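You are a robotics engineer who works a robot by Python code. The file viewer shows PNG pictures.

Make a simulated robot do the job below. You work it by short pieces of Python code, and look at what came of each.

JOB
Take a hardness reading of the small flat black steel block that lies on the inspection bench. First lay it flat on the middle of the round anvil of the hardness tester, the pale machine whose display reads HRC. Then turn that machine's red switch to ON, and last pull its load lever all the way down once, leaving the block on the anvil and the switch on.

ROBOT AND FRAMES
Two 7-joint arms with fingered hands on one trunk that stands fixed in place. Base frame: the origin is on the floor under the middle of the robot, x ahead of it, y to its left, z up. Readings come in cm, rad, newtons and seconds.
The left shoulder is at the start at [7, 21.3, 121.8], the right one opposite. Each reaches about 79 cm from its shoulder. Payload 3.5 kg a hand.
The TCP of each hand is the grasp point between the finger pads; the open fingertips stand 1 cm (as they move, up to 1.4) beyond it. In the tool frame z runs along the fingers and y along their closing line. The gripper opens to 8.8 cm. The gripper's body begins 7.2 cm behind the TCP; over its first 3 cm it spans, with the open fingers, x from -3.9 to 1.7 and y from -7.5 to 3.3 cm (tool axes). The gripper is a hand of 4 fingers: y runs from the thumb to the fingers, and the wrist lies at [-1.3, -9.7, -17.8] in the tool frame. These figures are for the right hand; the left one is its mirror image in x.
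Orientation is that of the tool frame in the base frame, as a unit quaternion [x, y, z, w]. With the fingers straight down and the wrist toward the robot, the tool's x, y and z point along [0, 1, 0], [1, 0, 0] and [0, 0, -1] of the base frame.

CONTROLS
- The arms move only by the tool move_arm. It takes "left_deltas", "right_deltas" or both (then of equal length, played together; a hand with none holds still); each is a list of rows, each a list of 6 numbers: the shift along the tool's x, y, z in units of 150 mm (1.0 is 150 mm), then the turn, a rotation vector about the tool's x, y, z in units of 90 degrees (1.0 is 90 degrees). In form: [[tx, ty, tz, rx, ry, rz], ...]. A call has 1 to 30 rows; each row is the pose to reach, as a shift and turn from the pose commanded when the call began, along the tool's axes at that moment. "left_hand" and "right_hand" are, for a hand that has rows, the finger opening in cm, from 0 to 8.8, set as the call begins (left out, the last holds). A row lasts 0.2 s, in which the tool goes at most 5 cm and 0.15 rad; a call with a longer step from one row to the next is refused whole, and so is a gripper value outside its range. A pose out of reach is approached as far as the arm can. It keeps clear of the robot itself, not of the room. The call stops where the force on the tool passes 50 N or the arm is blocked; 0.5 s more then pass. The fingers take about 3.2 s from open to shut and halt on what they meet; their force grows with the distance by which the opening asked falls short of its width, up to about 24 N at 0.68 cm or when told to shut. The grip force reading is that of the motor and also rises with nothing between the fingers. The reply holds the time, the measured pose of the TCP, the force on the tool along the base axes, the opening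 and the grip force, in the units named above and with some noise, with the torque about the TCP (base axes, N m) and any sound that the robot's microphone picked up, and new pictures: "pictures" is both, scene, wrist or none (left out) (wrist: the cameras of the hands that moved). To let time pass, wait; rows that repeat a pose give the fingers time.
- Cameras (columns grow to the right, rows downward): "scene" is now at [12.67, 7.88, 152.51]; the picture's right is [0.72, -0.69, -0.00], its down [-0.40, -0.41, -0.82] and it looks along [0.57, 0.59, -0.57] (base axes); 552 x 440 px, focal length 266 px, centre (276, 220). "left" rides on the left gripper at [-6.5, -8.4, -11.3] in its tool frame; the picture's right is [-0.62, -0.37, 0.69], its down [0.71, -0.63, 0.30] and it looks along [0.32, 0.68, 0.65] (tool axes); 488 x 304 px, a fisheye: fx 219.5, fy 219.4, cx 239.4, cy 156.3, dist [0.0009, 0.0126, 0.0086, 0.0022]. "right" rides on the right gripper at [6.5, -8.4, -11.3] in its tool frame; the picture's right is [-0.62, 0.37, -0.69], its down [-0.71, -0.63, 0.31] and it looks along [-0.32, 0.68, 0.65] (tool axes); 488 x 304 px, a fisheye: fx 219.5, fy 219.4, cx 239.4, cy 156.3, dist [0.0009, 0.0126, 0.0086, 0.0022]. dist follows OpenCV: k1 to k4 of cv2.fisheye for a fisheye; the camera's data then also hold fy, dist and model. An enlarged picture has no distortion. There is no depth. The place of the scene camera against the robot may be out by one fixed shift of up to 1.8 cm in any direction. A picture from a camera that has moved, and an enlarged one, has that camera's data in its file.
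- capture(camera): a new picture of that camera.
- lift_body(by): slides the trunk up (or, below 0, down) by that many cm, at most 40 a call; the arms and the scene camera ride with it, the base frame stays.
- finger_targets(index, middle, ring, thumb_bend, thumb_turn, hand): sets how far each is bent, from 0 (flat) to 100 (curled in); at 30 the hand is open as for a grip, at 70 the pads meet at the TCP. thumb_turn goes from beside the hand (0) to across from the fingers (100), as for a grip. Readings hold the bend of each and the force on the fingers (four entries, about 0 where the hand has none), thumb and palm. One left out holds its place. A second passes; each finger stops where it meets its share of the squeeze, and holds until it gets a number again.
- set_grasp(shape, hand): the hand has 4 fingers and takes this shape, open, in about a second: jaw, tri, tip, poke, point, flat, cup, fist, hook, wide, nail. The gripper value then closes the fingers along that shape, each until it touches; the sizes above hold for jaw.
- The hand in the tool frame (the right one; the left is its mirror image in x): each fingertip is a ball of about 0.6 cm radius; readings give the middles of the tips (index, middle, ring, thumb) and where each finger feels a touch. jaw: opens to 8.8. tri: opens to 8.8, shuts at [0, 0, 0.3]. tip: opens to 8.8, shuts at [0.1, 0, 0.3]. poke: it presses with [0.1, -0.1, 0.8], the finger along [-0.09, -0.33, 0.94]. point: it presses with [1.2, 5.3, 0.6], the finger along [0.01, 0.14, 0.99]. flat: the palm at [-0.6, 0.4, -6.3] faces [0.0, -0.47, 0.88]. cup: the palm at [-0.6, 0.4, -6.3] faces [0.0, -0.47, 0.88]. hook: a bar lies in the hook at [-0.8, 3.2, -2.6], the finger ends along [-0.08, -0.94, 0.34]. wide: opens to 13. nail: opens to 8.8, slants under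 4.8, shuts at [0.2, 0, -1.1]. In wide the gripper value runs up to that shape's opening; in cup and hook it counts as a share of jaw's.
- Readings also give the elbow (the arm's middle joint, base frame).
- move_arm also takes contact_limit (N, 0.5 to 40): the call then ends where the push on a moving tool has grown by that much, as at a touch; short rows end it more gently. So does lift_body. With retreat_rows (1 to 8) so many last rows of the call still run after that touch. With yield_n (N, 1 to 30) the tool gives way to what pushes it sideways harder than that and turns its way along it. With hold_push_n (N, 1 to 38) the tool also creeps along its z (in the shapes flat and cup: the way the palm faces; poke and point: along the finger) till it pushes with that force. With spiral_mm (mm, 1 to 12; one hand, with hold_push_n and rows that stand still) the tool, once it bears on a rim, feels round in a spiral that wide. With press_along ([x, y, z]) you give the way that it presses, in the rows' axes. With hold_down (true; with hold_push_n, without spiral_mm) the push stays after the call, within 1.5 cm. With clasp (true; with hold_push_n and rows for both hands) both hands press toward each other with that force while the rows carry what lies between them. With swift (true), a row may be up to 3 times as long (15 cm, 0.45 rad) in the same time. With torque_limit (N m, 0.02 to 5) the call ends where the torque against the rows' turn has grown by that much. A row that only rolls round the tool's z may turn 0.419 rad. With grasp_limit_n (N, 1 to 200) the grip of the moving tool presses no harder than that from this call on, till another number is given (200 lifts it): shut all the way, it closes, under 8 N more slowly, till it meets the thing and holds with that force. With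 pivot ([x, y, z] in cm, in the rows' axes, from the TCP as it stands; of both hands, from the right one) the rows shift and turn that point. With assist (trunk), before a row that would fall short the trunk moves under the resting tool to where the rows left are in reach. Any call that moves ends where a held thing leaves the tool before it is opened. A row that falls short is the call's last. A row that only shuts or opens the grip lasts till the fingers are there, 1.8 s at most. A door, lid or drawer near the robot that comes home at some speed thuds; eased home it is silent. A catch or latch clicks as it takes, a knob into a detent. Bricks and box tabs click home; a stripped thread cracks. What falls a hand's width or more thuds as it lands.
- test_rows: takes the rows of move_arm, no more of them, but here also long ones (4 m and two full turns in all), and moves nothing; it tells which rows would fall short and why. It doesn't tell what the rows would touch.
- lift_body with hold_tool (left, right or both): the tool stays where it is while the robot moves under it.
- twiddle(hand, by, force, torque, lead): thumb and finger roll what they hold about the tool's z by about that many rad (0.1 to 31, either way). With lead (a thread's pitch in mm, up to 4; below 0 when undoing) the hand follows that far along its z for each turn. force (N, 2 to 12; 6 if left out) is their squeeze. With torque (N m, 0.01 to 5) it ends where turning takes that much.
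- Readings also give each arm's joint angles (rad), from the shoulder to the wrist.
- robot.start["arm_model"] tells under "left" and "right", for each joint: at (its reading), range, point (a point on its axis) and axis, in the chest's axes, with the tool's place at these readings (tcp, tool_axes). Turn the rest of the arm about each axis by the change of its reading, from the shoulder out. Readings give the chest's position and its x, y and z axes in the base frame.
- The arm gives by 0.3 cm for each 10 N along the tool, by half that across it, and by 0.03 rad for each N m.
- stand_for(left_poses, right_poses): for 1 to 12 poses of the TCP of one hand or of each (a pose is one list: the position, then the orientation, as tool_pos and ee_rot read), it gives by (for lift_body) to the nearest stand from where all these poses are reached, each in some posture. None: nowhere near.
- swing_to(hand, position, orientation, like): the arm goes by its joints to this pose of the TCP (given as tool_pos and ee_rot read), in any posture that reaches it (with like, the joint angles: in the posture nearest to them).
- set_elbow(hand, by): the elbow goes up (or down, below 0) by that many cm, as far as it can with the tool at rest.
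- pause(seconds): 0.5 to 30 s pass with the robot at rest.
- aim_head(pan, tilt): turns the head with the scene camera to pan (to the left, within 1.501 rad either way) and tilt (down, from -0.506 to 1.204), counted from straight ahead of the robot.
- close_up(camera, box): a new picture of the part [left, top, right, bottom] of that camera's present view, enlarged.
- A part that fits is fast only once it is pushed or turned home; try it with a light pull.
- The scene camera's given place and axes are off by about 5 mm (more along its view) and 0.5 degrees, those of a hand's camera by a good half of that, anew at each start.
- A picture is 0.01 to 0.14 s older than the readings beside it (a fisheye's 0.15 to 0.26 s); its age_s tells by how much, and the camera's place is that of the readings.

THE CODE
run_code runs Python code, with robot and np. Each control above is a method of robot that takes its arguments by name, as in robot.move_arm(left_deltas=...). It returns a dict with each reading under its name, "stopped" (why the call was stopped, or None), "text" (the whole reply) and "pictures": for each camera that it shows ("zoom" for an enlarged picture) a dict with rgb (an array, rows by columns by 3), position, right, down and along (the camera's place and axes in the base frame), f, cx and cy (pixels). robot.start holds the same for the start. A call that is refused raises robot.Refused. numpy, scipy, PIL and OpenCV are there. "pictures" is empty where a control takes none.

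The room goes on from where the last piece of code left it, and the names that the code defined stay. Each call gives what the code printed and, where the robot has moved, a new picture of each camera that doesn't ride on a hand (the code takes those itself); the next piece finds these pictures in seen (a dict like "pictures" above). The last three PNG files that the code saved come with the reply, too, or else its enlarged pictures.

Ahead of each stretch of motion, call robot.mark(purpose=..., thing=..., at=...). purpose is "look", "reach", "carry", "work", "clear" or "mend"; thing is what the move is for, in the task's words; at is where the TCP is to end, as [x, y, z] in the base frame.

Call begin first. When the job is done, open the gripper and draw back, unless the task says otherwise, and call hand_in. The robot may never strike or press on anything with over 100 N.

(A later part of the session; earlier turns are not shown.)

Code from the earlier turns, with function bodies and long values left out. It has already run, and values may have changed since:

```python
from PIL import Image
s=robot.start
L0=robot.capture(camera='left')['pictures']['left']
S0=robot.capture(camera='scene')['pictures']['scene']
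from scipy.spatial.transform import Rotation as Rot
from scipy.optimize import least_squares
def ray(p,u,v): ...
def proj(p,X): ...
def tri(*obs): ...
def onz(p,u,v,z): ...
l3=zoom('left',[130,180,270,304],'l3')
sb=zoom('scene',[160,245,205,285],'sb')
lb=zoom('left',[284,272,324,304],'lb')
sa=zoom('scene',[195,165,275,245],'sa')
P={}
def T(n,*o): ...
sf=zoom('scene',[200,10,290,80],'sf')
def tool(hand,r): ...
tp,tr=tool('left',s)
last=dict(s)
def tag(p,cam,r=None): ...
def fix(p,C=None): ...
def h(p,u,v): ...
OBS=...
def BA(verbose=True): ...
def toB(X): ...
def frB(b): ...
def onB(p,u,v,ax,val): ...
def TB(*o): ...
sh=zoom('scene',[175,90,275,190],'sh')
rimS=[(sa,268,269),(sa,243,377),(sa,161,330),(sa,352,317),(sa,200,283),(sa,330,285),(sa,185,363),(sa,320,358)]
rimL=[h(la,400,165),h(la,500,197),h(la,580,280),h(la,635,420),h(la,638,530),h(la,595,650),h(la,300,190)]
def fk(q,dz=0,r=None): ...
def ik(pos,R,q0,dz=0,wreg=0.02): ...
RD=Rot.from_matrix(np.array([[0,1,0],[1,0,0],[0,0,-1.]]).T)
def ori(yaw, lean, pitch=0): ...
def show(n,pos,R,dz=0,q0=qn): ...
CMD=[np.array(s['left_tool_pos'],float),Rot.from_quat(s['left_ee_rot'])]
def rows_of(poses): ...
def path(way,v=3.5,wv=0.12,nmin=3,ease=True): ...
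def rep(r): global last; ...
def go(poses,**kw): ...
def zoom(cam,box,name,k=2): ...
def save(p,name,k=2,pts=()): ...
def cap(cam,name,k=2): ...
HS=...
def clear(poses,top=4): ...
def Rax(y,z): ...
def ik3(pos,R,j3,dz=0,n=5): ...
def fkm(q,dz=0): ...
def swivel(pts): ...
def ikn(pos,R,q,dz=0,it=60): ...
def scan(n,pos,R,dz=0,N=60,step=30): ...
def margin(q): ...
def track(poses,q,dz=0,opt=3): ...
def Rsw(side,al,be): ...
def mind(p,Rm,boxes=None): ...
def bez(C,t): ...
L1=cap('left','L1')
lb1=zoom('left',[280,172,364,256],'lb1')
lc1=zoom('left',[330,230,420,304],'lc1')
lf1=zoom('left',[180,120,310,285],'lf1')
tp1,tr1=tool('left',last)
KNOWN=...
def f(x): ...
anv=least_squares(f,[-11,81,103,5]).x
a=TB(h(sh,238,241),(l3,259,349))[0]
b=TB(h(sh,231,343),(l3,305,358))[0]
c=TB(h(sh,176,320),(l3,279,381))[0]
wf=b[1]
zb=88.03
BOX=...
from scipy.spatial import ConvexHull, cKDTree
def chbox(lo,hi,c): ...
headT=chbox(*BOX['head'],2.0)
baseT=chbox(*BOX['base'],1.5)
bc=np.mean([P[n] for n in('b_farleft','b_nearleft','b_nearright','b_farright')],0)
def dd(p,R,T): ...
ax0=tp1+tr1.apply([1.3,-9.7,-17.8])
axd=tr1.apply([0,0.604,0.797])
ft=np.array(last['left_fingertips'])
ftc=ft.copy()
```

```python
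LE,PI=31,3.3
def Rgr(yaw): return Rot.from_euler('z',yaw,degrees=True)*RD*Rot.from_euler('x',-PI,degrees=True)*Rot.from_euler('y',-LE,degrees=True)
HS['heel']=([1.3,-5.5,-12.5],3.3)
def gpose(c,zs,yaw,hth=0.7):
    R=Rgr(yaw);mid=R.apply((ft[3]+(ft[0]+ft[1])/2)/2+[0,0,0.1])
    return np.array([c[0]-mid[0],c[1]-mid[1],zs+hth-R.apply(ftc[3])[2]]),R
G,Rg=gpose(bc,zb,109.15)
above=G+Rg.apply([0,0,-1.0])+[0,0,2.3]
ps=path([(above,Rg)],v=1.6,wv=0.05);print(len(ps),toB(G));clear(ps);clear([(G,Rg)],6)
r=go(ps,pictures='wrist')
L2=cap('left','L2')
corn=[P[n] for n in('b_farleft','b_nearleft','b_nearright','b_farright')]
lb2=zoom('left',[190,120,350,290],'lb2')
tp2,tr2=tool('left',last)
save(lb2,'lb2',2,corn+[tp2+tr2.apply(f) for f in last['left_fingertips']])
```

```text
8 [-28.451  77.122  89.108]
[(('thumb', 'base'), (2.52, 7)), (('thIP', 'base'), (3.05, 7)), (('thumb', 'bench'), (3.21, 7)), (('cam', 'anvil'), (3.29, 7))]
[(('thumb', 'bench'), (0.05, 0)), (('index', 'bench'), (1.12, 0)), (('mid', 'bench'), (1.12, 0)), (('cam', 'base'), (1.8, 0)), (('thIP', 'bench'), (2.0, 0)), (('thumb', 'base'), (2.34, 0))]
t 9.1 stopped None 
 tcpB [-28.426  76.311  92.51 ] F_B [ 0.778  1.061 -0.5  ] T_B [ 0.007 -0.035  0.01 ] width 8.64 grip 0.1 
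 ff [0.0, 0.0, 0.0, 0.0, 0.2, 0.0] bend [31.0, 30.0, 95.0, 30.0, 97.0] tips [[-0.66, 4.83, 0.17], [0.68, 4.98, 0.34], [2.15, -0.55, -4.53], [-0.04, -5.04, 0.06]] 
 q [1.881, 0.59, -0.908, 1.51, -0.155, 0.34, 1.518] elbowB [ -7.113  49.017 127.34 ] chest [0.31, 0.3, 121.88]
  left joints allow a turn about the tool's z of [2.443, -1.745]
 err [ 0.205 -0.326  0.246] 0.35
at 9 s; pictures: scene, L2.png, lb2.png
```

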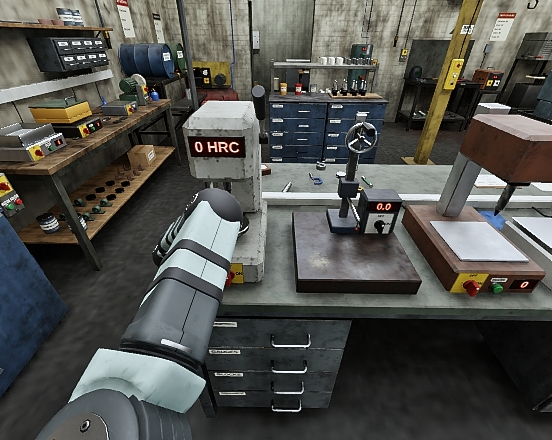

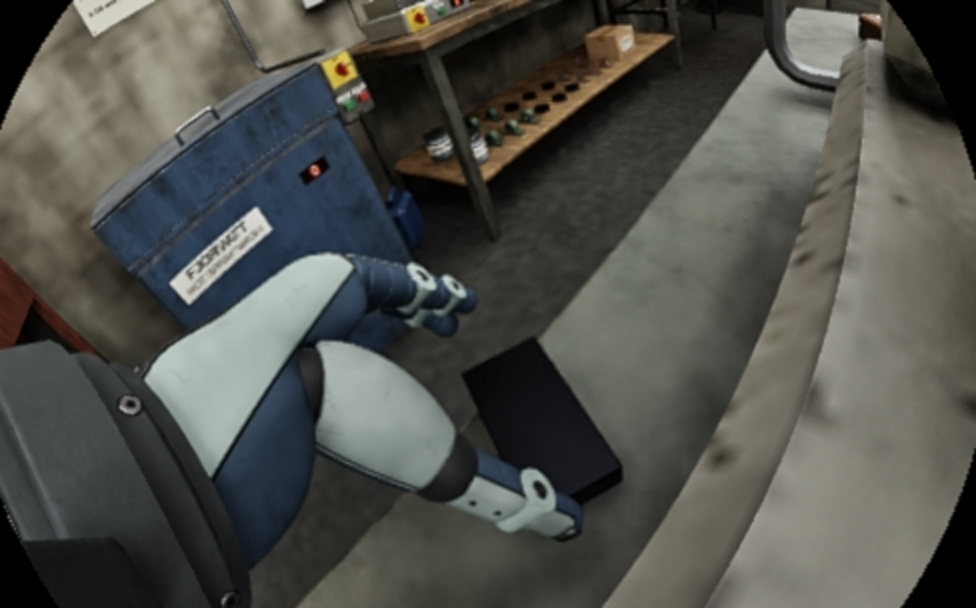

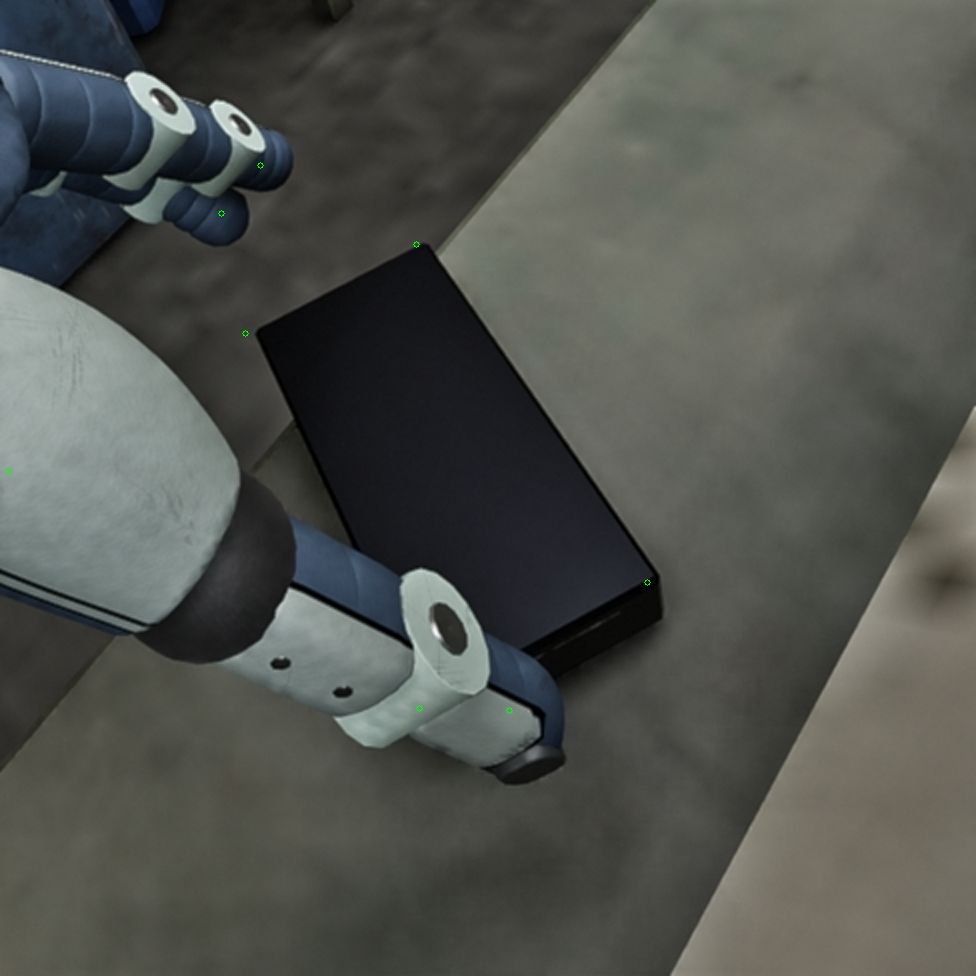

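```python
for p,(a,b) in ((L1,(tp1,tr1)),(lb1,(tp1,tr1)),(lf1,(tp1,tr1)),(r['pictures']['left'],(tp2,tr2)),(L2,(tp2,tr2)),(lb2,(tp2,tr2)),(L0,(tp,tr))): print(b.inv().apply(p['position']-a),p['position'],p['age_s'])
OBS['b_farleft'].append(h(lb2,425,243));OBS['b_nearleft'].append(h(lb2,256,332));OBS['b_farright'].append(h(lb2,658,578))
OBS['b_farright_bot'].append(h(lb2,663,617))
BA()
for a,b in (('b_farleft','b_nearleft'),('b_nearleft','b_nearright'),('b_nearright','b_farright'),('b_farright','b_farleft')):
    d=P[b]-P[a];print(a,b,d,np.linalg.norm(d),np.degrees(np.arctan2(d[1],d[0])))
for p,u,v,K in KNOWN: print(proj(fix(p),K)-[u,v])
for n in ('b_farleft','b_nearleft','b_farright','b_farright_bot'): print(n,tri(*[(fix(p),u,v) for p,u,v in OBS[n][2:]]))
bc2=np.mean([P[n] for n in('b_farleft','b_nearleft','b_nearright','b_farright')],0);print(bc,bc2)
print(r['text'])
```

```text
[ -6.471  -8.617 -11.169] [ 33.16  65.39 113.61] 0.219
[ -6.471  -8.617 -11.169] [ 33.16  65.39 113.61] 0.219
[ -6.471  -8.617 -11.169] [ 33.16  65.39 113.61] 0.219
[ -6.466  -8.352 -11.047] [ 36.65  65.5  104.86] 0.202
[ -6.466  -8.352 -11.047] [ 36.65  65.5  104.86] 0.202
[ -6.466  -8.352 -11.047] [ 36.65  65.5  104.86] 0.202
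[ -6.896  -8.266 -11.159] [ 30.45  34.14 159.46] 0.22
scene [-0.892 -0.501 -1.405] [-0.205 -0.83  -0.266]
left [-0.395 -0.253 -0.768] [ 0.25  -0.052 -0.18 ]
right [-0.137 -0.363 -0.076] [ 0.022 -0.329 -0.234]
b_farleft [35.163 79.081 89.362] [0.088 0.117 0.179] [[-2.3, -1.8], [-2.5, 0.4], [1.5, -0.0], [-1.1, 0.8]]
b_nearleft [31.434 77.785 89.359] [0.087 0.107 0.178] [[-1.0, -0.3], [-1.9, 0.6], [1.7, -0.1], [-1.2, 0.5]]
b_nearright [34.02  70.255 89.37 ] [0.064 0.087 0.181] [[-2.6, 3.5], [1.2, -1.1], [0.2, -0.4]]
b_farright [37.744 71.557 89.36 ] [0.069 0.103 0.18 ] [[0.4, 0.8], [-0.7, -1.5], [0.6, -1.0], [-1.9, 0.9]]
b_nearright_bot [34.002 70.176 88.005] [0.064 0.089 0.206] [[-1.4, -0.3], [0.2, -0.8], [-0.1, -0.0]]
b_farright_bot [37.723 71.443 88.012] [0.074 0.115 0.233] [[0.9, -0.2], [-0.6, -1.9], [0.4, -1.3], [-2.0, 1.5]]
pl_tl [38.545 59.888 97.196] [0.07  0.119 0.193] [[1.1, 0.8], [0.0, 0.9]]
pl_tr [44.578 53.917 97.193] [0.089 0.122 0.193] [[0.6, 0.8], [0.8, -0.5], [-0.5, -1.1]]
pl_br [44.572 53.919 88.745] [0.09  0.123 0.223] [[-0.9, -1.3], [-0.5, 1.0], [2.0, 1.1]]
pl_bl [38.54  59.888 88.743] [0.072 0.12  0.222] [[0.6, -0.8], [-0.2, -0.1]]
dot [39.259 54.601 94.402] [0.087 0.13  0.24 ] [[1.6, -0.1], [-0.1, 0.7]]
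probe [ 74.816  36.485 103.618] [0.321 0.216 0.344] [[0.6, -0.3], [0.0, 0.1], [0.1, 0.6]]
dot2 [ 87.163  33.453 100.207] [0.472 0.254 0.433] [[-0.4, 0.1], [0.2, -0.0], [0.1, -0.2]]
sp_nl [54.186 40.671 94.172] [0.176 0.161 0.329] [[0.3, -0.4], [-0.2, 0.4], [-0.1, 0.0]]
sp_fl [78.862 65.425 94.171] [0.283 0.312 0.33 ] [[-0.2, 0.0], [-0.1, -0.1], [0.1, -0.5]]
sp_nr [79.192 15.856 94.174] [0.361 0.205 0.33 ] [[0.0, 0.0], [0.1, 1.4], [-0.4, 0.2]]
gp_tl [ 86.564  38.768 102.956] [0.455 0.27  0.412] [[0.4, 0.1], [-0.1, -0.2], [0.0, 0.1]]
gp_tr [ 92.51   32.723 103.046] [0.541 0.272 0.441] [[0.1, -0.1], [0.1, -0.2], [0.2, 0.2]]
gb_fl [86.714 55.009 97.185] [0.468 0.366 0.488] [[0.5, 0.4], [-0.2, -0.3], [-0.0, -0.0]]
base_t [36.595 63.974 98.098] [0.069 0.092 0.151] [[3.4, -1.0], [0.9, 1.1], [0.0, -0.1]]
base_s [35.551 65.042 96.51 ] [0.065 0.091 0.153] [[-0.1, -0.2], [0.7, 0.5], [0.2, -0.1]]
base_f [35.539 62.907 96.536] [0.065 0.085 0.144] [[-0.7, -0.1], [0.8, 0.5], [0.2, -0.1]]
cost 34.2568645592603
b_farleft b_nearleft [-3.729 -1.297 -0.003] 3.948201952215357 -160.82745348672412
b_nearleft b_nearright [ 2.586 -7.53   0.011] 7.961621565889641 -71.042404924504
b_nearright b_farright [ 3.724  1.302 -0.01 ] 3.944676717691436 19.266413118952453
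b_farright b_farleft [-2.581  7.525  0.002] 7.955166269832246 108.93191575187932
[-1.377  5.084]
[-1.631  1.698]
[-0.081  5.918]
[-6.59  -6.797]
[ 2.444 -2.098]
[ 5.127 -6.151]
[ -3.736 -21.609]
b_farleft (array([35.172, 79.193, 89.229]), [0.04, 0.04])
b_nearleft (array([31.4  , 77.927, 89.151]), [0.03, 0.03])
b_farright (array([37.785, 71.604, 89.208]), [0.04, 0.04])
b_farright_bot (array([37.767, 71.484, 87.889]), [0.05, 0.05])
[34.571 74.647 89.572] [34.59  74.669 89.363]
clock: 9.1
left_tool_pos: [33.86, 74.06, 92.51]
left_ee_rot: [-0.153, 0.951, 0.069, 0.26]
left_ft_force: [1.3, 0.2, -0.5]
left_wrist_torque: [-0.02, -0.03, 0.01]
left_width: 8.64
left_gripper_force: 0.1
left_shape: tri
left_bend: [31.0, 30.0, 95.0, 30.0, 97.0]
left_finger forces: [0.0, 0.0, 0.0, 0.0, 0.2, 0.0]
left_fingertips: [[-0.66, 4.83, 0.17], [0.68, 4.98, 0.34], [2.15, -0.55, -4.53], [-0.04, -5.04, 0.06]]
left_joint angles: [1.881, 0.59, -0.908, 1.51, -0.155, 0.34, 1.518]
left_elbow: [29.63, 39.69, 127.34]
right_tool_pos: [43.02, 2.1, 148.46]
right_ee_rot: [0.707, 0.707, -0.001, 0.0]
right_ft_force: [-0.1, -0.4, -0.2]
right_wrist_torque: [-0.02, 0.02, 0.02]
right_width: 8.76
right_gripper_force: 0.1
right_shape: jaw
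right_bend: [30.0, 30.0, 30.0, 30.0, 97.0]
right_finger forces: [0.1, 0.1, 0.1, 0.0, 0.2, 0.0]
right_fingertips: [[0.49, 4.86, 0.18], [-0.91, 5.02, 0.31], [-2.32, 4.97, -0.09], [-0.02, -5.02, 0.13]]
right_joint angles: [2.96, -0.26, 0.227, 0.719, -0.656, -1.564, 0.998]
right_elbow: [15.01, -12.95, 149.14]
left joints allow a turn about the tool's z of: [2.443, -1.745]
trunk travel left (down, up): [-78.2, 5.8]
chest position: [0.31, 0.3, 121.88]
chest axes: [[1.0, 0.0, -0.0023], [0.0, 1.0, -0.0023], [0.0023, 0.0023, 1.0]]
head pan, tilt: [0.803, 0.607]
at 9 s; pictures: none, as the robot has not moved
```

```python
def camR(p): return Rot.from_matrix(np.array([p['right'],p['down'],p['along']]).T)
Ms=[b.inv()*camR(p) for p,b in((L0,tr),(L1,tr1),(L2,tr2))]
MNT=Rot.concatenate(Ms).mean();print([np.degrees((m*MNT.inv()).as_rotvec()) for m in Ms])
CO=np.array([-6.5,-8.4,-11.3])
def tcam(p):
    R=camR(p)*MNT.inv();return p['position']-R.apply(CO),R
a0,b0=tcam(L0);a1,b1=tcam(L1);a2,b2=tcam(L2)
f0=s['left_fingertips']
KNOWN[:]=[(sf,454,321,a0+b0.apply(f0[0])),(sf,417.5,322.5,a0+b0.apply(f0[1])),(sf,380,303.5,a0+b0.apply(f0[2])),(sf,98.5,341,a0+b0.apply(f0[3])),
 (lf1,414/2,166/2,a1+b1.apply(ft[0])),(lf1,366/2,227/2,a1+b1.apply(ft[1])),(lf1,698/2,777/2,a1+b1.apply(ft[3]))]
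BA(False)
for p,u,v,K in KNOWN: print(proj(fix(p),K)-[u,v])
for n in list(OBS)[:11]+['base_t','base_s','base_f']: print(n,toB(P[n]),[np.round(proj(fix(p),P[n])-[u,v],1).tolist() for p,u,v in OBS[n]])
for a,b in (('b_farleft','b_nearleft'),('b_nearleft','b_nearright'),('b_nearright','b_farright'),('b_farright','b_farleft')):
    d=P[b]-P[a];print(a,b,d,np.linalg.norm(d),np.degrees(np.arctan2(d[1],d[0])))
bc2=np.mean([P[n] for n in('b_farleft','b_nearleft','b_nearright','b_farright')],0);print(bc,bc2)
print('tcp by cam - cmd',toB(a2-CMD[0]),np.degrees((b2*CMD[1].inv()).as_rotvec()))
for n in('b_farleft','b_nearleft','b_nearright','b_farright'):print(n,b2.inv().apply(P[n]-a2))
le2=zoom('left',[270,215,325,265],'le2')
im=np.array(Image.open('le2.png')).astype(float);Image.fromarray((255*(im/255)**0.5).astype('uint8')).save('le2.png')
```

```text
[array([ 0.014, -0.006, -0.128]), array([-0.033,  0.002,  0.061]), array([0.019, 0.004, 0.067])]
scene [-0.676 -0.746 -1.534] [-0.097 -0.658 -0.233]
left [-0.353 -0.289 -0.547] [ 0.162 -0.073 -0.187]
right [-0.207 -0.293 -0.034] [ 0.068 -0.371 -0.18 ]
cost 31.967207215941983
[0.76 4.77]
[0.27  1.509]
[1.578 5.81 ]
[-5.011 -5.501]
[3.138 0.022]
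[ 5.577 -3.883]
[ -3.305 -12.328]
b_farleft [-31.032  80.847  89.148] [[-1.3, -1.5], [-2.9, 0.8], [1.8, -0.1], [-1.2, 1.0]]
b_nearleft [-32.753  77.289  89.144] [[0.1, 0.0], [-2.3, 1.2], [1.9, -0.2], [-1.4, 0.7]]
b_nearright [-25.594  73.789  89.155] [[-2.0, 3.4], [1.1, -0.6], [0.3, -0.4]]
b_farright [-23.885  77.347  89.145] [[0.7, 0.5], [-0.8, -1.1], [0.6, -1.2], [-2.4, 1.1]]
b_nearright_bot [-25.554  73.725  87.773] [[-0.7, -0.2], [0.2, -0.4], [-0.0, -0.0]]
b_farright_bot [-23.822  77.26   87.773] [[1.5, -0.2], [-0.7, -1.6], [0.4, -1.4], [-2.4, 1.7]]
pl_tl [-15.068  69.692  96.905] [[0.1, 1.5], [-0.2, 0.4]]
pl_tr [-6.557 69.736 96.901] [[-0.6, 0.7], [0.8, -1.3], [-0.6, -1.1]]
pl_br [-6.564 69.732 88.44 ] [[-1.0, -1.7], [-0.3, 0.6], [1.9, 1.0]]
pl_bl [-15.071  69.688  88.438] [[0.7, -0.6], [-0.1, -0.1]]
dot [-10.815  66.449  94.113] [[0.6, -0.0], [-0.0, 0.3]]
base_t [-19.323  71.163  97.888] [[2.5, -1.1], [0.8, 0.8], [0.0, -0.1]]
base_s [-20.816  71.181  96.296] [[-0.6, -0.2], [0.7, 0.2], [0.1, -0.1]]
base_f [-19.314  69.664  96.317] [[-1.2, -0.2], [0.8, 0.2], [0.2, -0.1]]
b_farleft b_nearleft [-3.733 -1.299 -0.003] 3.9525333709174983 -160.81940668732122
b_nearleft b_nearright [ 2.588 -7.538  0.01 ] 7.969368019420184 -71.051382021184
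b_nearright b_farright [ 3.725  1.308 -0.01 ] 3.947413793907498 19.346009808202066
b_farright b_farleft [-2.579  7.528  0.003] 7.957988155392556 108.91122657060329
[34.571 74.647 89.572] [34.65  74.694 89.148]
tcp by cam - cmd [ 0.196 -0.199  0.017] [-0.278 -0.173 -0.118]
b_farleft [-0.692  4.096  4.329]
b_nearleft [2.695 4.086 2.291]
b_nearright [ 2.486 -3.872  1.921]
b_farright [-0.889 -3.852  3.968]
at 9 s; pictures: le2.png
```

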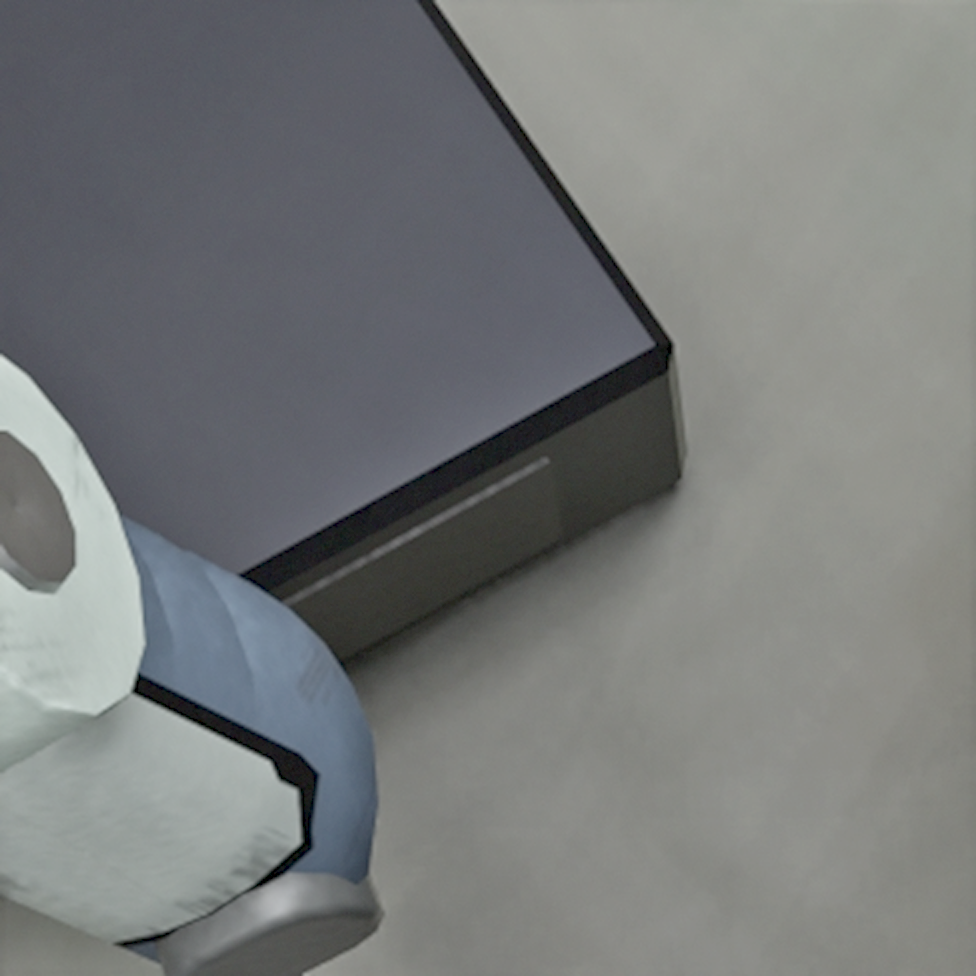

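```python
r=robot.finger_targets(index=24,middle=24,thumb_bend=24,hand='left');rep(r)
fo=np.array(last['left_fingertips'])
def sync():
    p=robot.capture(camera='left')['pictures']['left'];tag(p,'left');a,b=tcam(p)
    print(' cam tcp B',toB(a),'minus cmd',toB(a-CMD[0]));CMD[0],CMD[1]=a,b;return p
sync()
bc=bc2;zb=87.7
G,Rg=gpose(bc,zb,109.0,0.68)
print(toB(G),'thumb open h',(G+Rg.apply(fo[3]))[2]-zb)
ps=path([(G+[0,0,1.6],Rg),(G+[0,0,0.4],Rg)],v=0.5,wv=0.05,ease=False)+[(G+[0,0,z],Rg) for z in(0.25,0.12,0.0)]
print(len(ps))
r=go(ps,contact_limit=3,pictures='wrist')
L3=sync()
lb3=zoom('left',[170,115,330,295],'lb3')
```

```text
t 10.0 stopped None 
 tcpB [-28.433  76.417  92.57 ] F_B [-0.283  0.849  0.   ] T_B [-0.021 -0.007  0.03 ] width 9.58 grip 0.0 
 ff [0.0, 0.0, 0.1, 0.0, 0.1, 0.0] bend [24.0, 24.0, 95.0, 20.0, 97.0] tips [[-0.61, 5.74, -0.13], [0.81, 5.97, 0.21], [2.15, -0.55, -4.53], [0.0, -5.4, 0.0]] 
 q [1.88, 0.592, -0.908, 1.506, -0.155, 0.34, 1.52] elbowB [ -7.     49.059 127.1  ] chest [0.32, 0.29, 121.87]
  left_mean force [0.27, -0.13, 0.04]
  right_mean force [0.16, 0.19, -0.24]
 cam tcp B [-28.443  76.329  92.41 ] minus cmd [ 0.189 -0.308  0.146]
[-28.429  77.211  88.758] thumb open h 0.747422568811146
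10
t 12.5 stopped None 
 tcpB [-28.404  77.322  88.86 ] F_B [-1.273  0.283  2.9  ] T_B [-0.028 -0.113  0.01 ] width 9.67 grip 1.2 
 ff [0.1, 0.0, 0.0, 0.1, 2.4, 0.0] bend [24.0, 24.0, 95.0, 22.0, 97.0] tips [[-0.61, 5.74, -0.13], [0.81, 5.97, 0.21], [2.15, -0.55, -4.53], [0.02, -5.54, 0.0]] 
 q [1.756, 0.644, -0.787, 1.386, -0.082, 0.335, 1.557] elbowB [ -7.87   49.193 124.06 ] chest [0.27, 0.25, 121.88]
  left_touch [None, None, None, [0.3, -5.82, 0.41]]
  left joints allow a turn about the tool's z of [2.094, -1.571]
 err [0.025 0.111 0.102] 0.32
 cam tcp B [-28.337  77.263  88.653] minus cmd [ 0.092  0.051 -0.105]
at 13 s; pictures: scene, lb3.png
```

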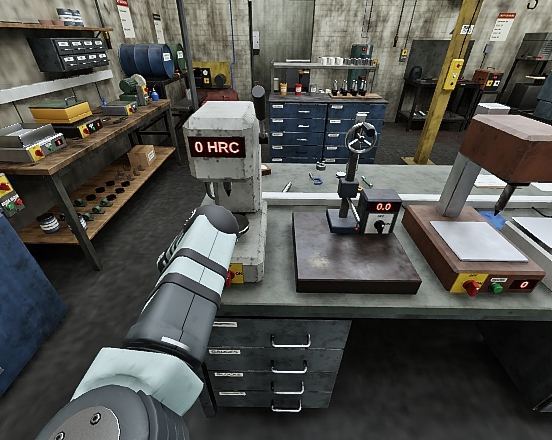

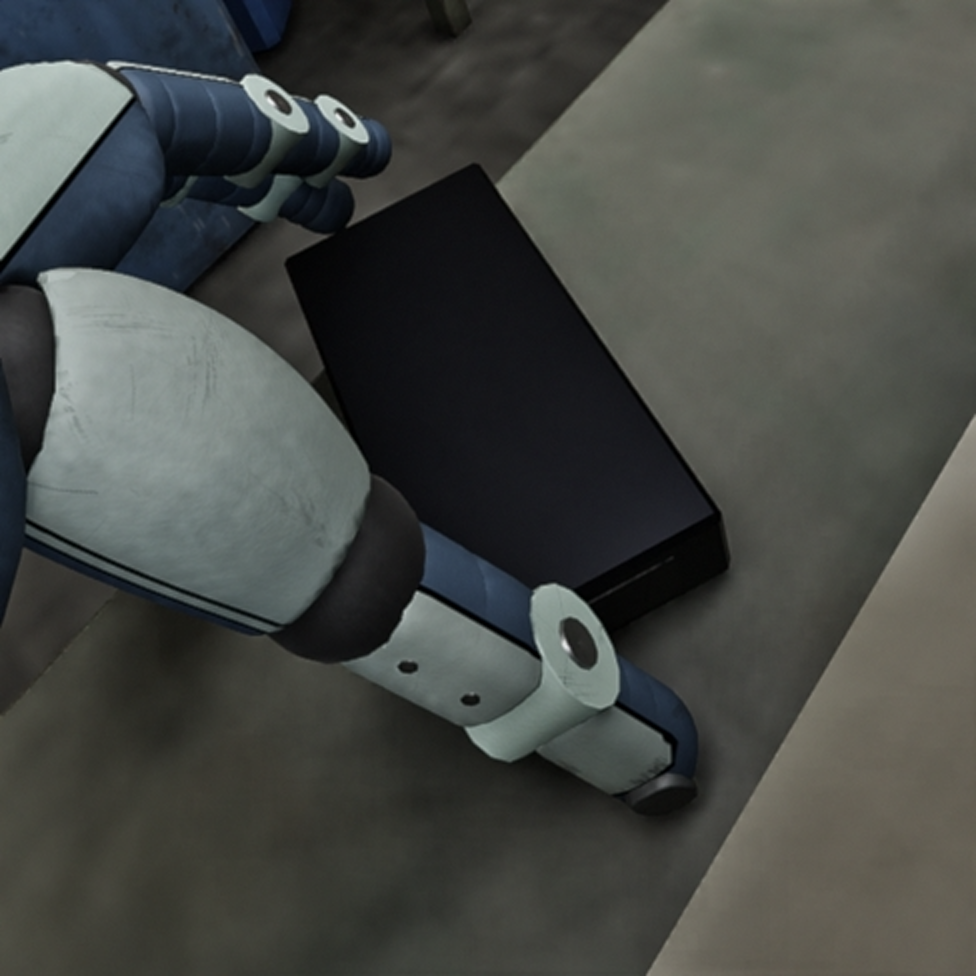

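```python
Gc=CMD[0]+[0,0,0.15]
r=go([(Gc,CMD[1])]*4,left_hand=7.2,pictures='wrist')
L4=sync()
lb4=zoom('left',[170,115,330,295],'lb4')
```

```text
t 13.8 stopped None 
 tcpB [-28.404  77.35   88.99 ] F_B [ 1.061 -1.202  2.4  ] T_B [-0.106 -0.148  0.   ] width 7.88 grip 9.7 
 ff [5.4, 2.3, 0.1, 0.0, 10.2, 0.1] bend [36.0, 36.0, 97.0, 0.0, 97.0] tips [[-0.71, 4.44, 0.26], [0.69, 4.39, 0.27], [2.13, -0.55, -4.96], [-0.13, -5.06, 0.07]] 
 q [1.761, 0.644, -0.791, 1.388, -0.089, 0.332, 1.553] elbowB [ -8.217  49.526 124.16 ] chest [0.13, 0.16, 121.86]
  left_mean force [-0.7, -1.7, 3.11]
  left_touch [[-0.7, 4.05, 0.14], [0.74, 3.98, 0.29], None, [-0.09, -4.06, -1.04]]
  right_mean force [0.12, 0.05, -0.47]
  left joints allow a turn about the tool's z of [2.094, -1.571]
 err [-0.067  0.088  0.187] 0.4
 cam tcp B [-28.345  77.188  88.77 ] minus cmd [-0.008 -0.075 -0.034]
at 14 s; pictures: scene, lb4.png
```

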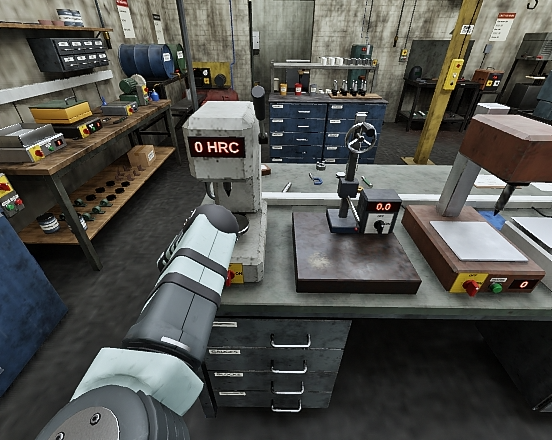

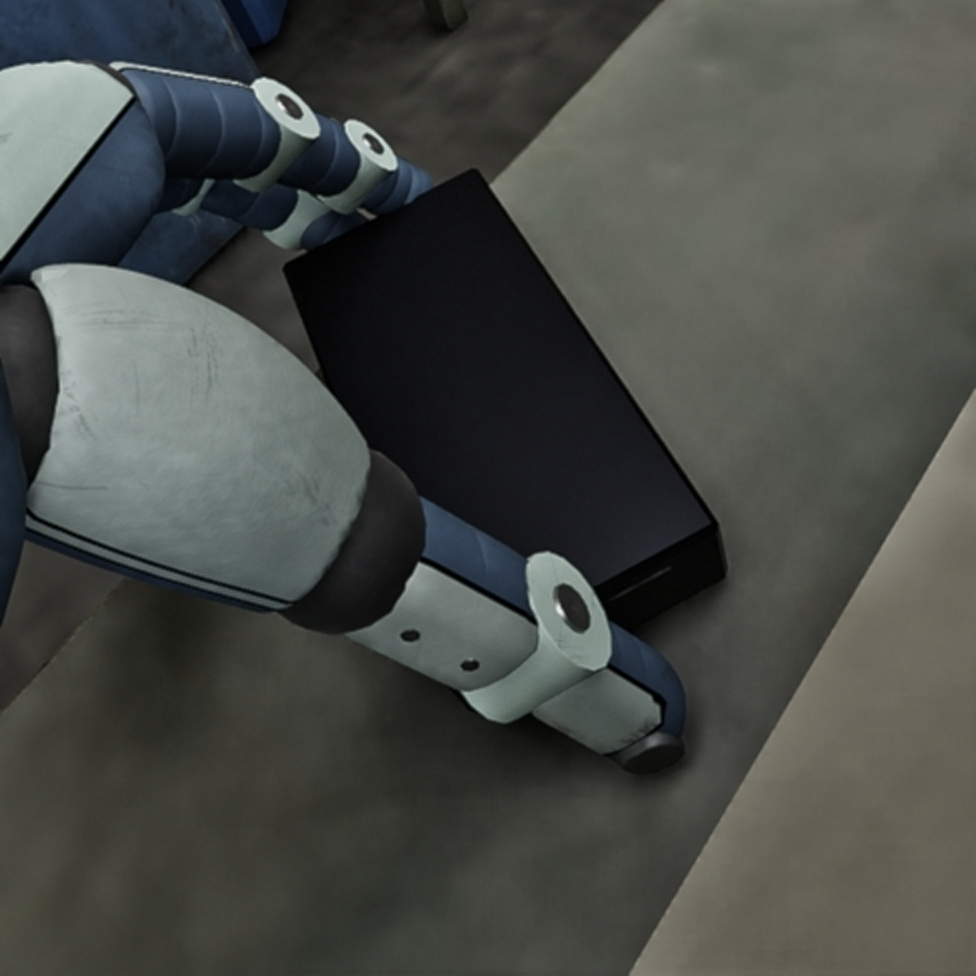

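```python
def fitanv():
    def f(x):
        r=[]
        for p,u,v in rimS+rimL:
            b=onB(p,u,v,2,x[2]);r.append(np.hypot(b[0]-x[0],b[1]-x[1])-x[3])
        return r
    so=least_squares(f,[-11,81,103,5]);print('anvil',so.x,np.abs(so.fun).max());return so.x
anv=fitanv()
Gp,Rp=CMD[0].copy(),CMD[1]
robot.mark(purpose='carry',thing='small flat black steel block',at=[float(a) for a in frB([anv[0],anv[1],anv[2]+1.05])])
r=go([(Gp+frB([0,0,z]),Rp) for z in(0.15,0.4,0.8,1.3,1.8)],pictures='wrist')
L5=sync()
lb5=zoom('left',[170,115,330,295],'lb5')
```

```text
anvil [-10.901  80.847 103.206   5.288] 0.0760158885959612
t 15.3 stopped None 
 tcpB [-28.574  77.35   90.73 ] F_B [-0.071  0.778 -3.1  ] T_B [ 0.021  0.021 -0.02 ] width 7.48 grip 9.0 
 ff [7.2, 4.2, 0.1, 0.1, 11.0, 0.0] bend [38.0, 37.0, 100.0, 34.0, 98.0] tips [[-0.62, 4.22, 0.31], [0.66, 4.21, 0.27], [2.06, -0.26, -5.42], [-0.04, -4.75, 0.2]] 
 q [1.824, 0.623, -0.841, 1.431, -0.106, 0.319, 1.532] elbowB [ -7.545  49.49  125.7  ] chest [0.29, 0.27, 121.88]
  left_touch [[-0.75, 3.75, 0.05], [0.67, 3.82, 0.28], None, [0.02, -4.14, -0.93]]
  left joints allow a turn about the tool's z of [2.269, -1.571]
 err [-0.229  0.162  0.16 ] 0.42
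 cam tcp B [-28.494  77.291  90.602] minus cmd [-0.149  0.103  0.032]
at 15 s; pictures: scene, lb5.png
```

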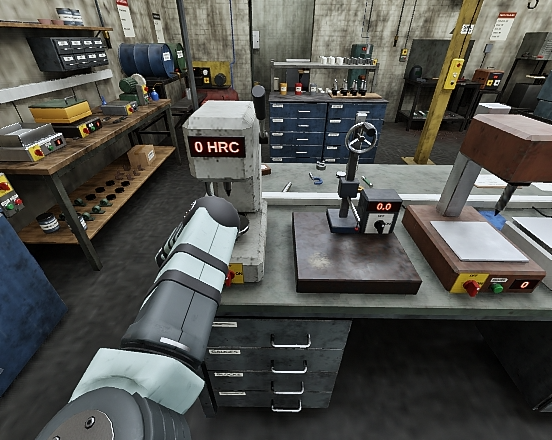

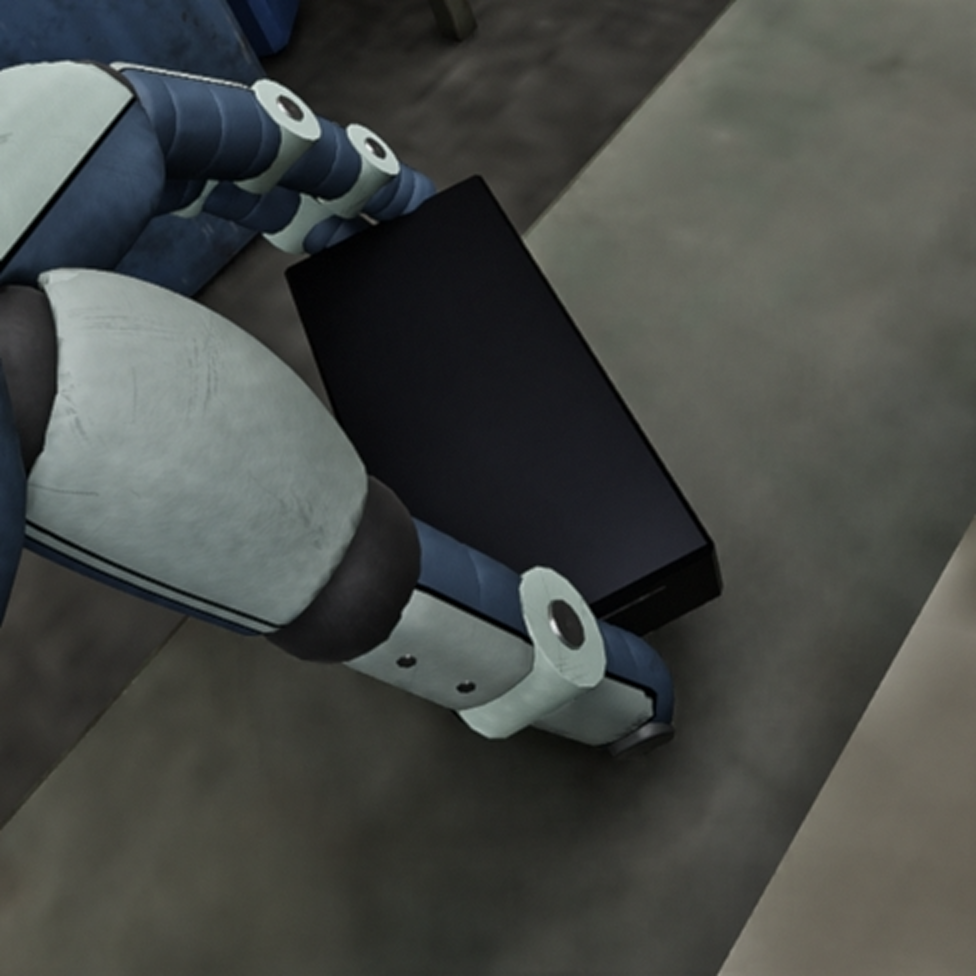

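```python
BL,BW,BH=7.96,3.95,1.38
def blockfit(obs,c0,R0_):
    def f(x):
        R=Rot.from_rotvec(x[3:])*R0_;r=[]
        for (p,u,v),m in obs: r+=list(proj(fix(p),x[:3]+R.apply(m))-[u,v])
        return r
    so=least_squares(f,np.concatenate([c0,[0,0,0]]));print('res',so.fun.round(1))
    return so.x[:3],Rot.from_rotvec(so.x[3:])*R0_
FL,NL,FR,FRB,NR=[BL/2,-BW/2,0],[BL/2,BW/2,0],[-BL/2,-BW/2,0],[-BL/2-.04,-BW/2-.04,-BH],[-BL/2,BW/2,0]
Rb0=Rot.from_euler('z',109,degrees=True)
for p,Lp,pts in((lb3,L3,[(477,164),(285,262),(719,513),(729,566)]),(lb4,L4,[(476,168),(283,267),(716,525),(726,577)]),(lb5,L5,[(479,175),(285,271),(712,545),(722,593)])):
    c,R=blockfit([(h(p,*a),m) for a,m in zip(pts,(FL,NL,FR,FRB))],bc,Rb0)
    a,b=tcam(Lp);cT,RT=b.inv().apply(c-a),b.inv()*R
    print(toB(c),R.as_euler('ZYX',degrees=True),'in tool',cT)
BOX.update({'bench':([-31.6,62.5,84],[120,140,87.75]),'base':([-20.85,69.65,87],[-0.85,106,97.9]),'head':([-19,73.7,119.7],[-2.9,100,136.0]),'anvil':([-16,75.7,101.8],[-5.8,86,103.25]),'ind':([-12,79.7,112.6],[-9.8,82,120])})
headT=chbox(*BOX['head'],2.0)
for i,m in enumerate((FL,NL,FR,NR)): HS['blk%d'%i]=(list(cT+RT.apply(np.array(m)-[0,0,1.5])),0)
YP=68
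ps=path([(frB([-27.8,74.8,99]),Rgr(96)),(frB([-23,73.5,104.8]),Rgr(78)),(frB([-15.5,75.5,105.5]),Rgr(YP))],v=1.9,wv=0.07)
print(len(ps));clear(ps,10)
for p,R in ps: print(toB(p).round(1),dd(p,R,headT))
print(robot.test_rows(left_deltas=rows_of(ps))['text'])
```

```text
res [ 0.1  0.8 -0.4 -0.7 -0.9  0.6  1.1 -0.7]
[-28.211  77.245  89.426] [108.766   1.662   0.597] in tool [-0.438 -0.073 -0.644]
res [ 0.1  1.  -0.4 -0.9 -1.   0.7  1.3 -0.8]
[-28.178  77.049  89.532] [108.376   1.813   0.358] in tool [-0.356 -0.169 -0.688]
res [ 0.   0.8 -0.3 -0.7 -0.7  0.5  1.  -0.6]
[-28.302  77.066  91.19 ] [107.551   0.475   0.707] in tool [-0.208 -0.236 -0.578]
17
[(('blk0', 'anvil'), (1.28, 16)), (('thumb', 'bench'), (2.08, 0)), (('mid', 'anvil'), (2.08, 16)), (('index', 'anvil'), (2.12, 16)), (('blk0', 'bench'), (2.15, 0)), (('blk2', 'bench'), (2.22, 0)), (('blk3', 'bench'), (2.26, 0)), (('cam', 'anvil'), (2.48, 0)), (('blk1', 'bench'), (2.48, 0)), (('blk2', 'base'), (2.49, 6))]
[-28.5  77.2  90.9] [16.9, 15.5, 20.4, 22.1]
[-28.5  77.   91.7] [16.2, 14.9, 20.1, 21.7]
[-28.5  76.6  93. ] [15.1, 13.9, 19.7, 21.0]
[-28.5  76.1  94.8] [13.8, 12.7, 19.3, 20.1]
[-28.3  75.5  96.5] [12.6, 11.7, 18.8, 19.4]
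[-28.   75.   98.3] [11.7, 11.0, 18.5, 18.8]
[-27.5  74.5  99.9] [11.0, 10.5, 18.4, 18.3]
[-26.7  74.1 101.4] [10.5, 10.1, 18.3, 17.6]
[-25.7  73.7 102.8] [10.0, 9.9, 18.2, 17.0]
[-24.5  73.5 103.9] [9.6, 9.9, 17.9, 16.2]
[-23.1  73.5 104.7] [9.2, 9.8, 17.4, 15.3]
[-21.6  73.7 105.3] [8.9, 9.7, 16.6, 14.2]
[-19.8  74.1 105.5] [8.6, 9.4, 15.5, 13.0]
[-18.   74.7 105.6] [8.2, 9.1, 14.3, 11.8]
[-16.6  75.1 105.5] [7.9, 8.7, 13.4, 10.9]
[-15.8  75.4 105.5] [7.7, 8.5, 12.9, 10.4]
[-15.5  75.5 105.5] [7.6, 8.5, 12.7, 10.2]
every row is in reach
left fingertips at the last pose, as now bent (base frame): [[44.7, 67.9, 106.0], [43.6, 68.4, 105.3], [37.9, 65.6, 109.3], [40.7, 59.9, 105.2]]
at 15 s; pictures: scene
```

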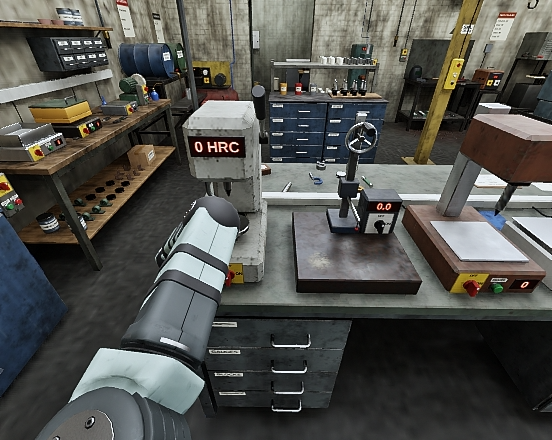

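```python
r=go(ps,pictures='wrist')
L6=sync()
ring=[frB([anv[0]+anv[3]*np.cos(t),anv[1]+anv[3]*np.sin(t),anv[2]]) for t in np.linspace(0,2*np.pi,24,endpoint=False)]
save(L6,'L6',2,ring+[frB([anv[0],anv[1],112.6])])
lb6=zoom('left',[170,115,330,295],'lb6')
la6=zoom('left',[220,40,420,240],'la6')
```

```text
t 19.5 stopped None 
 tcpB [-15.669  75.646 105.58 ] F_B [ 0.495 -0.071 -3.2  ] T_B [0.007 0.021 0.02 ] width 7.49 grip 10.0 
 ff [7.1, 4.3, 0.0, 0.1, 10.9, 0.1] bend [38.0, 37.0, 100.0, 34.0, 97.0] tips [[-0.75, 4.11, 0.33], [0.76, 4.22, 0.45], [2.06, -0.26, -5.42], [-0.04, -4.75, 0.2]] 
 q [2.145, 0.417, -1.309, 1.637, -0.963, 0.382, 0.806] elbowB [ -4.886  45.884 134.96 ] chest [0.34, 0.3, 121.72]
  left_touch [[-0.68, 3.84, 0.12], [0.81, 3.84, 0.31], None, [-0.1, -4.18, -0.95]]
  left joints allow a turn about the tool's z of [1.396, -2.269]
 err [-0.169  0.146  0.08 ] 0.27
 cam tcp B [-15.479  75.511 105.629] minus cmd [0.021 0.011 0.129]
at 20 s; pictures: scene, L6.png, lb6.png, la6.png
```

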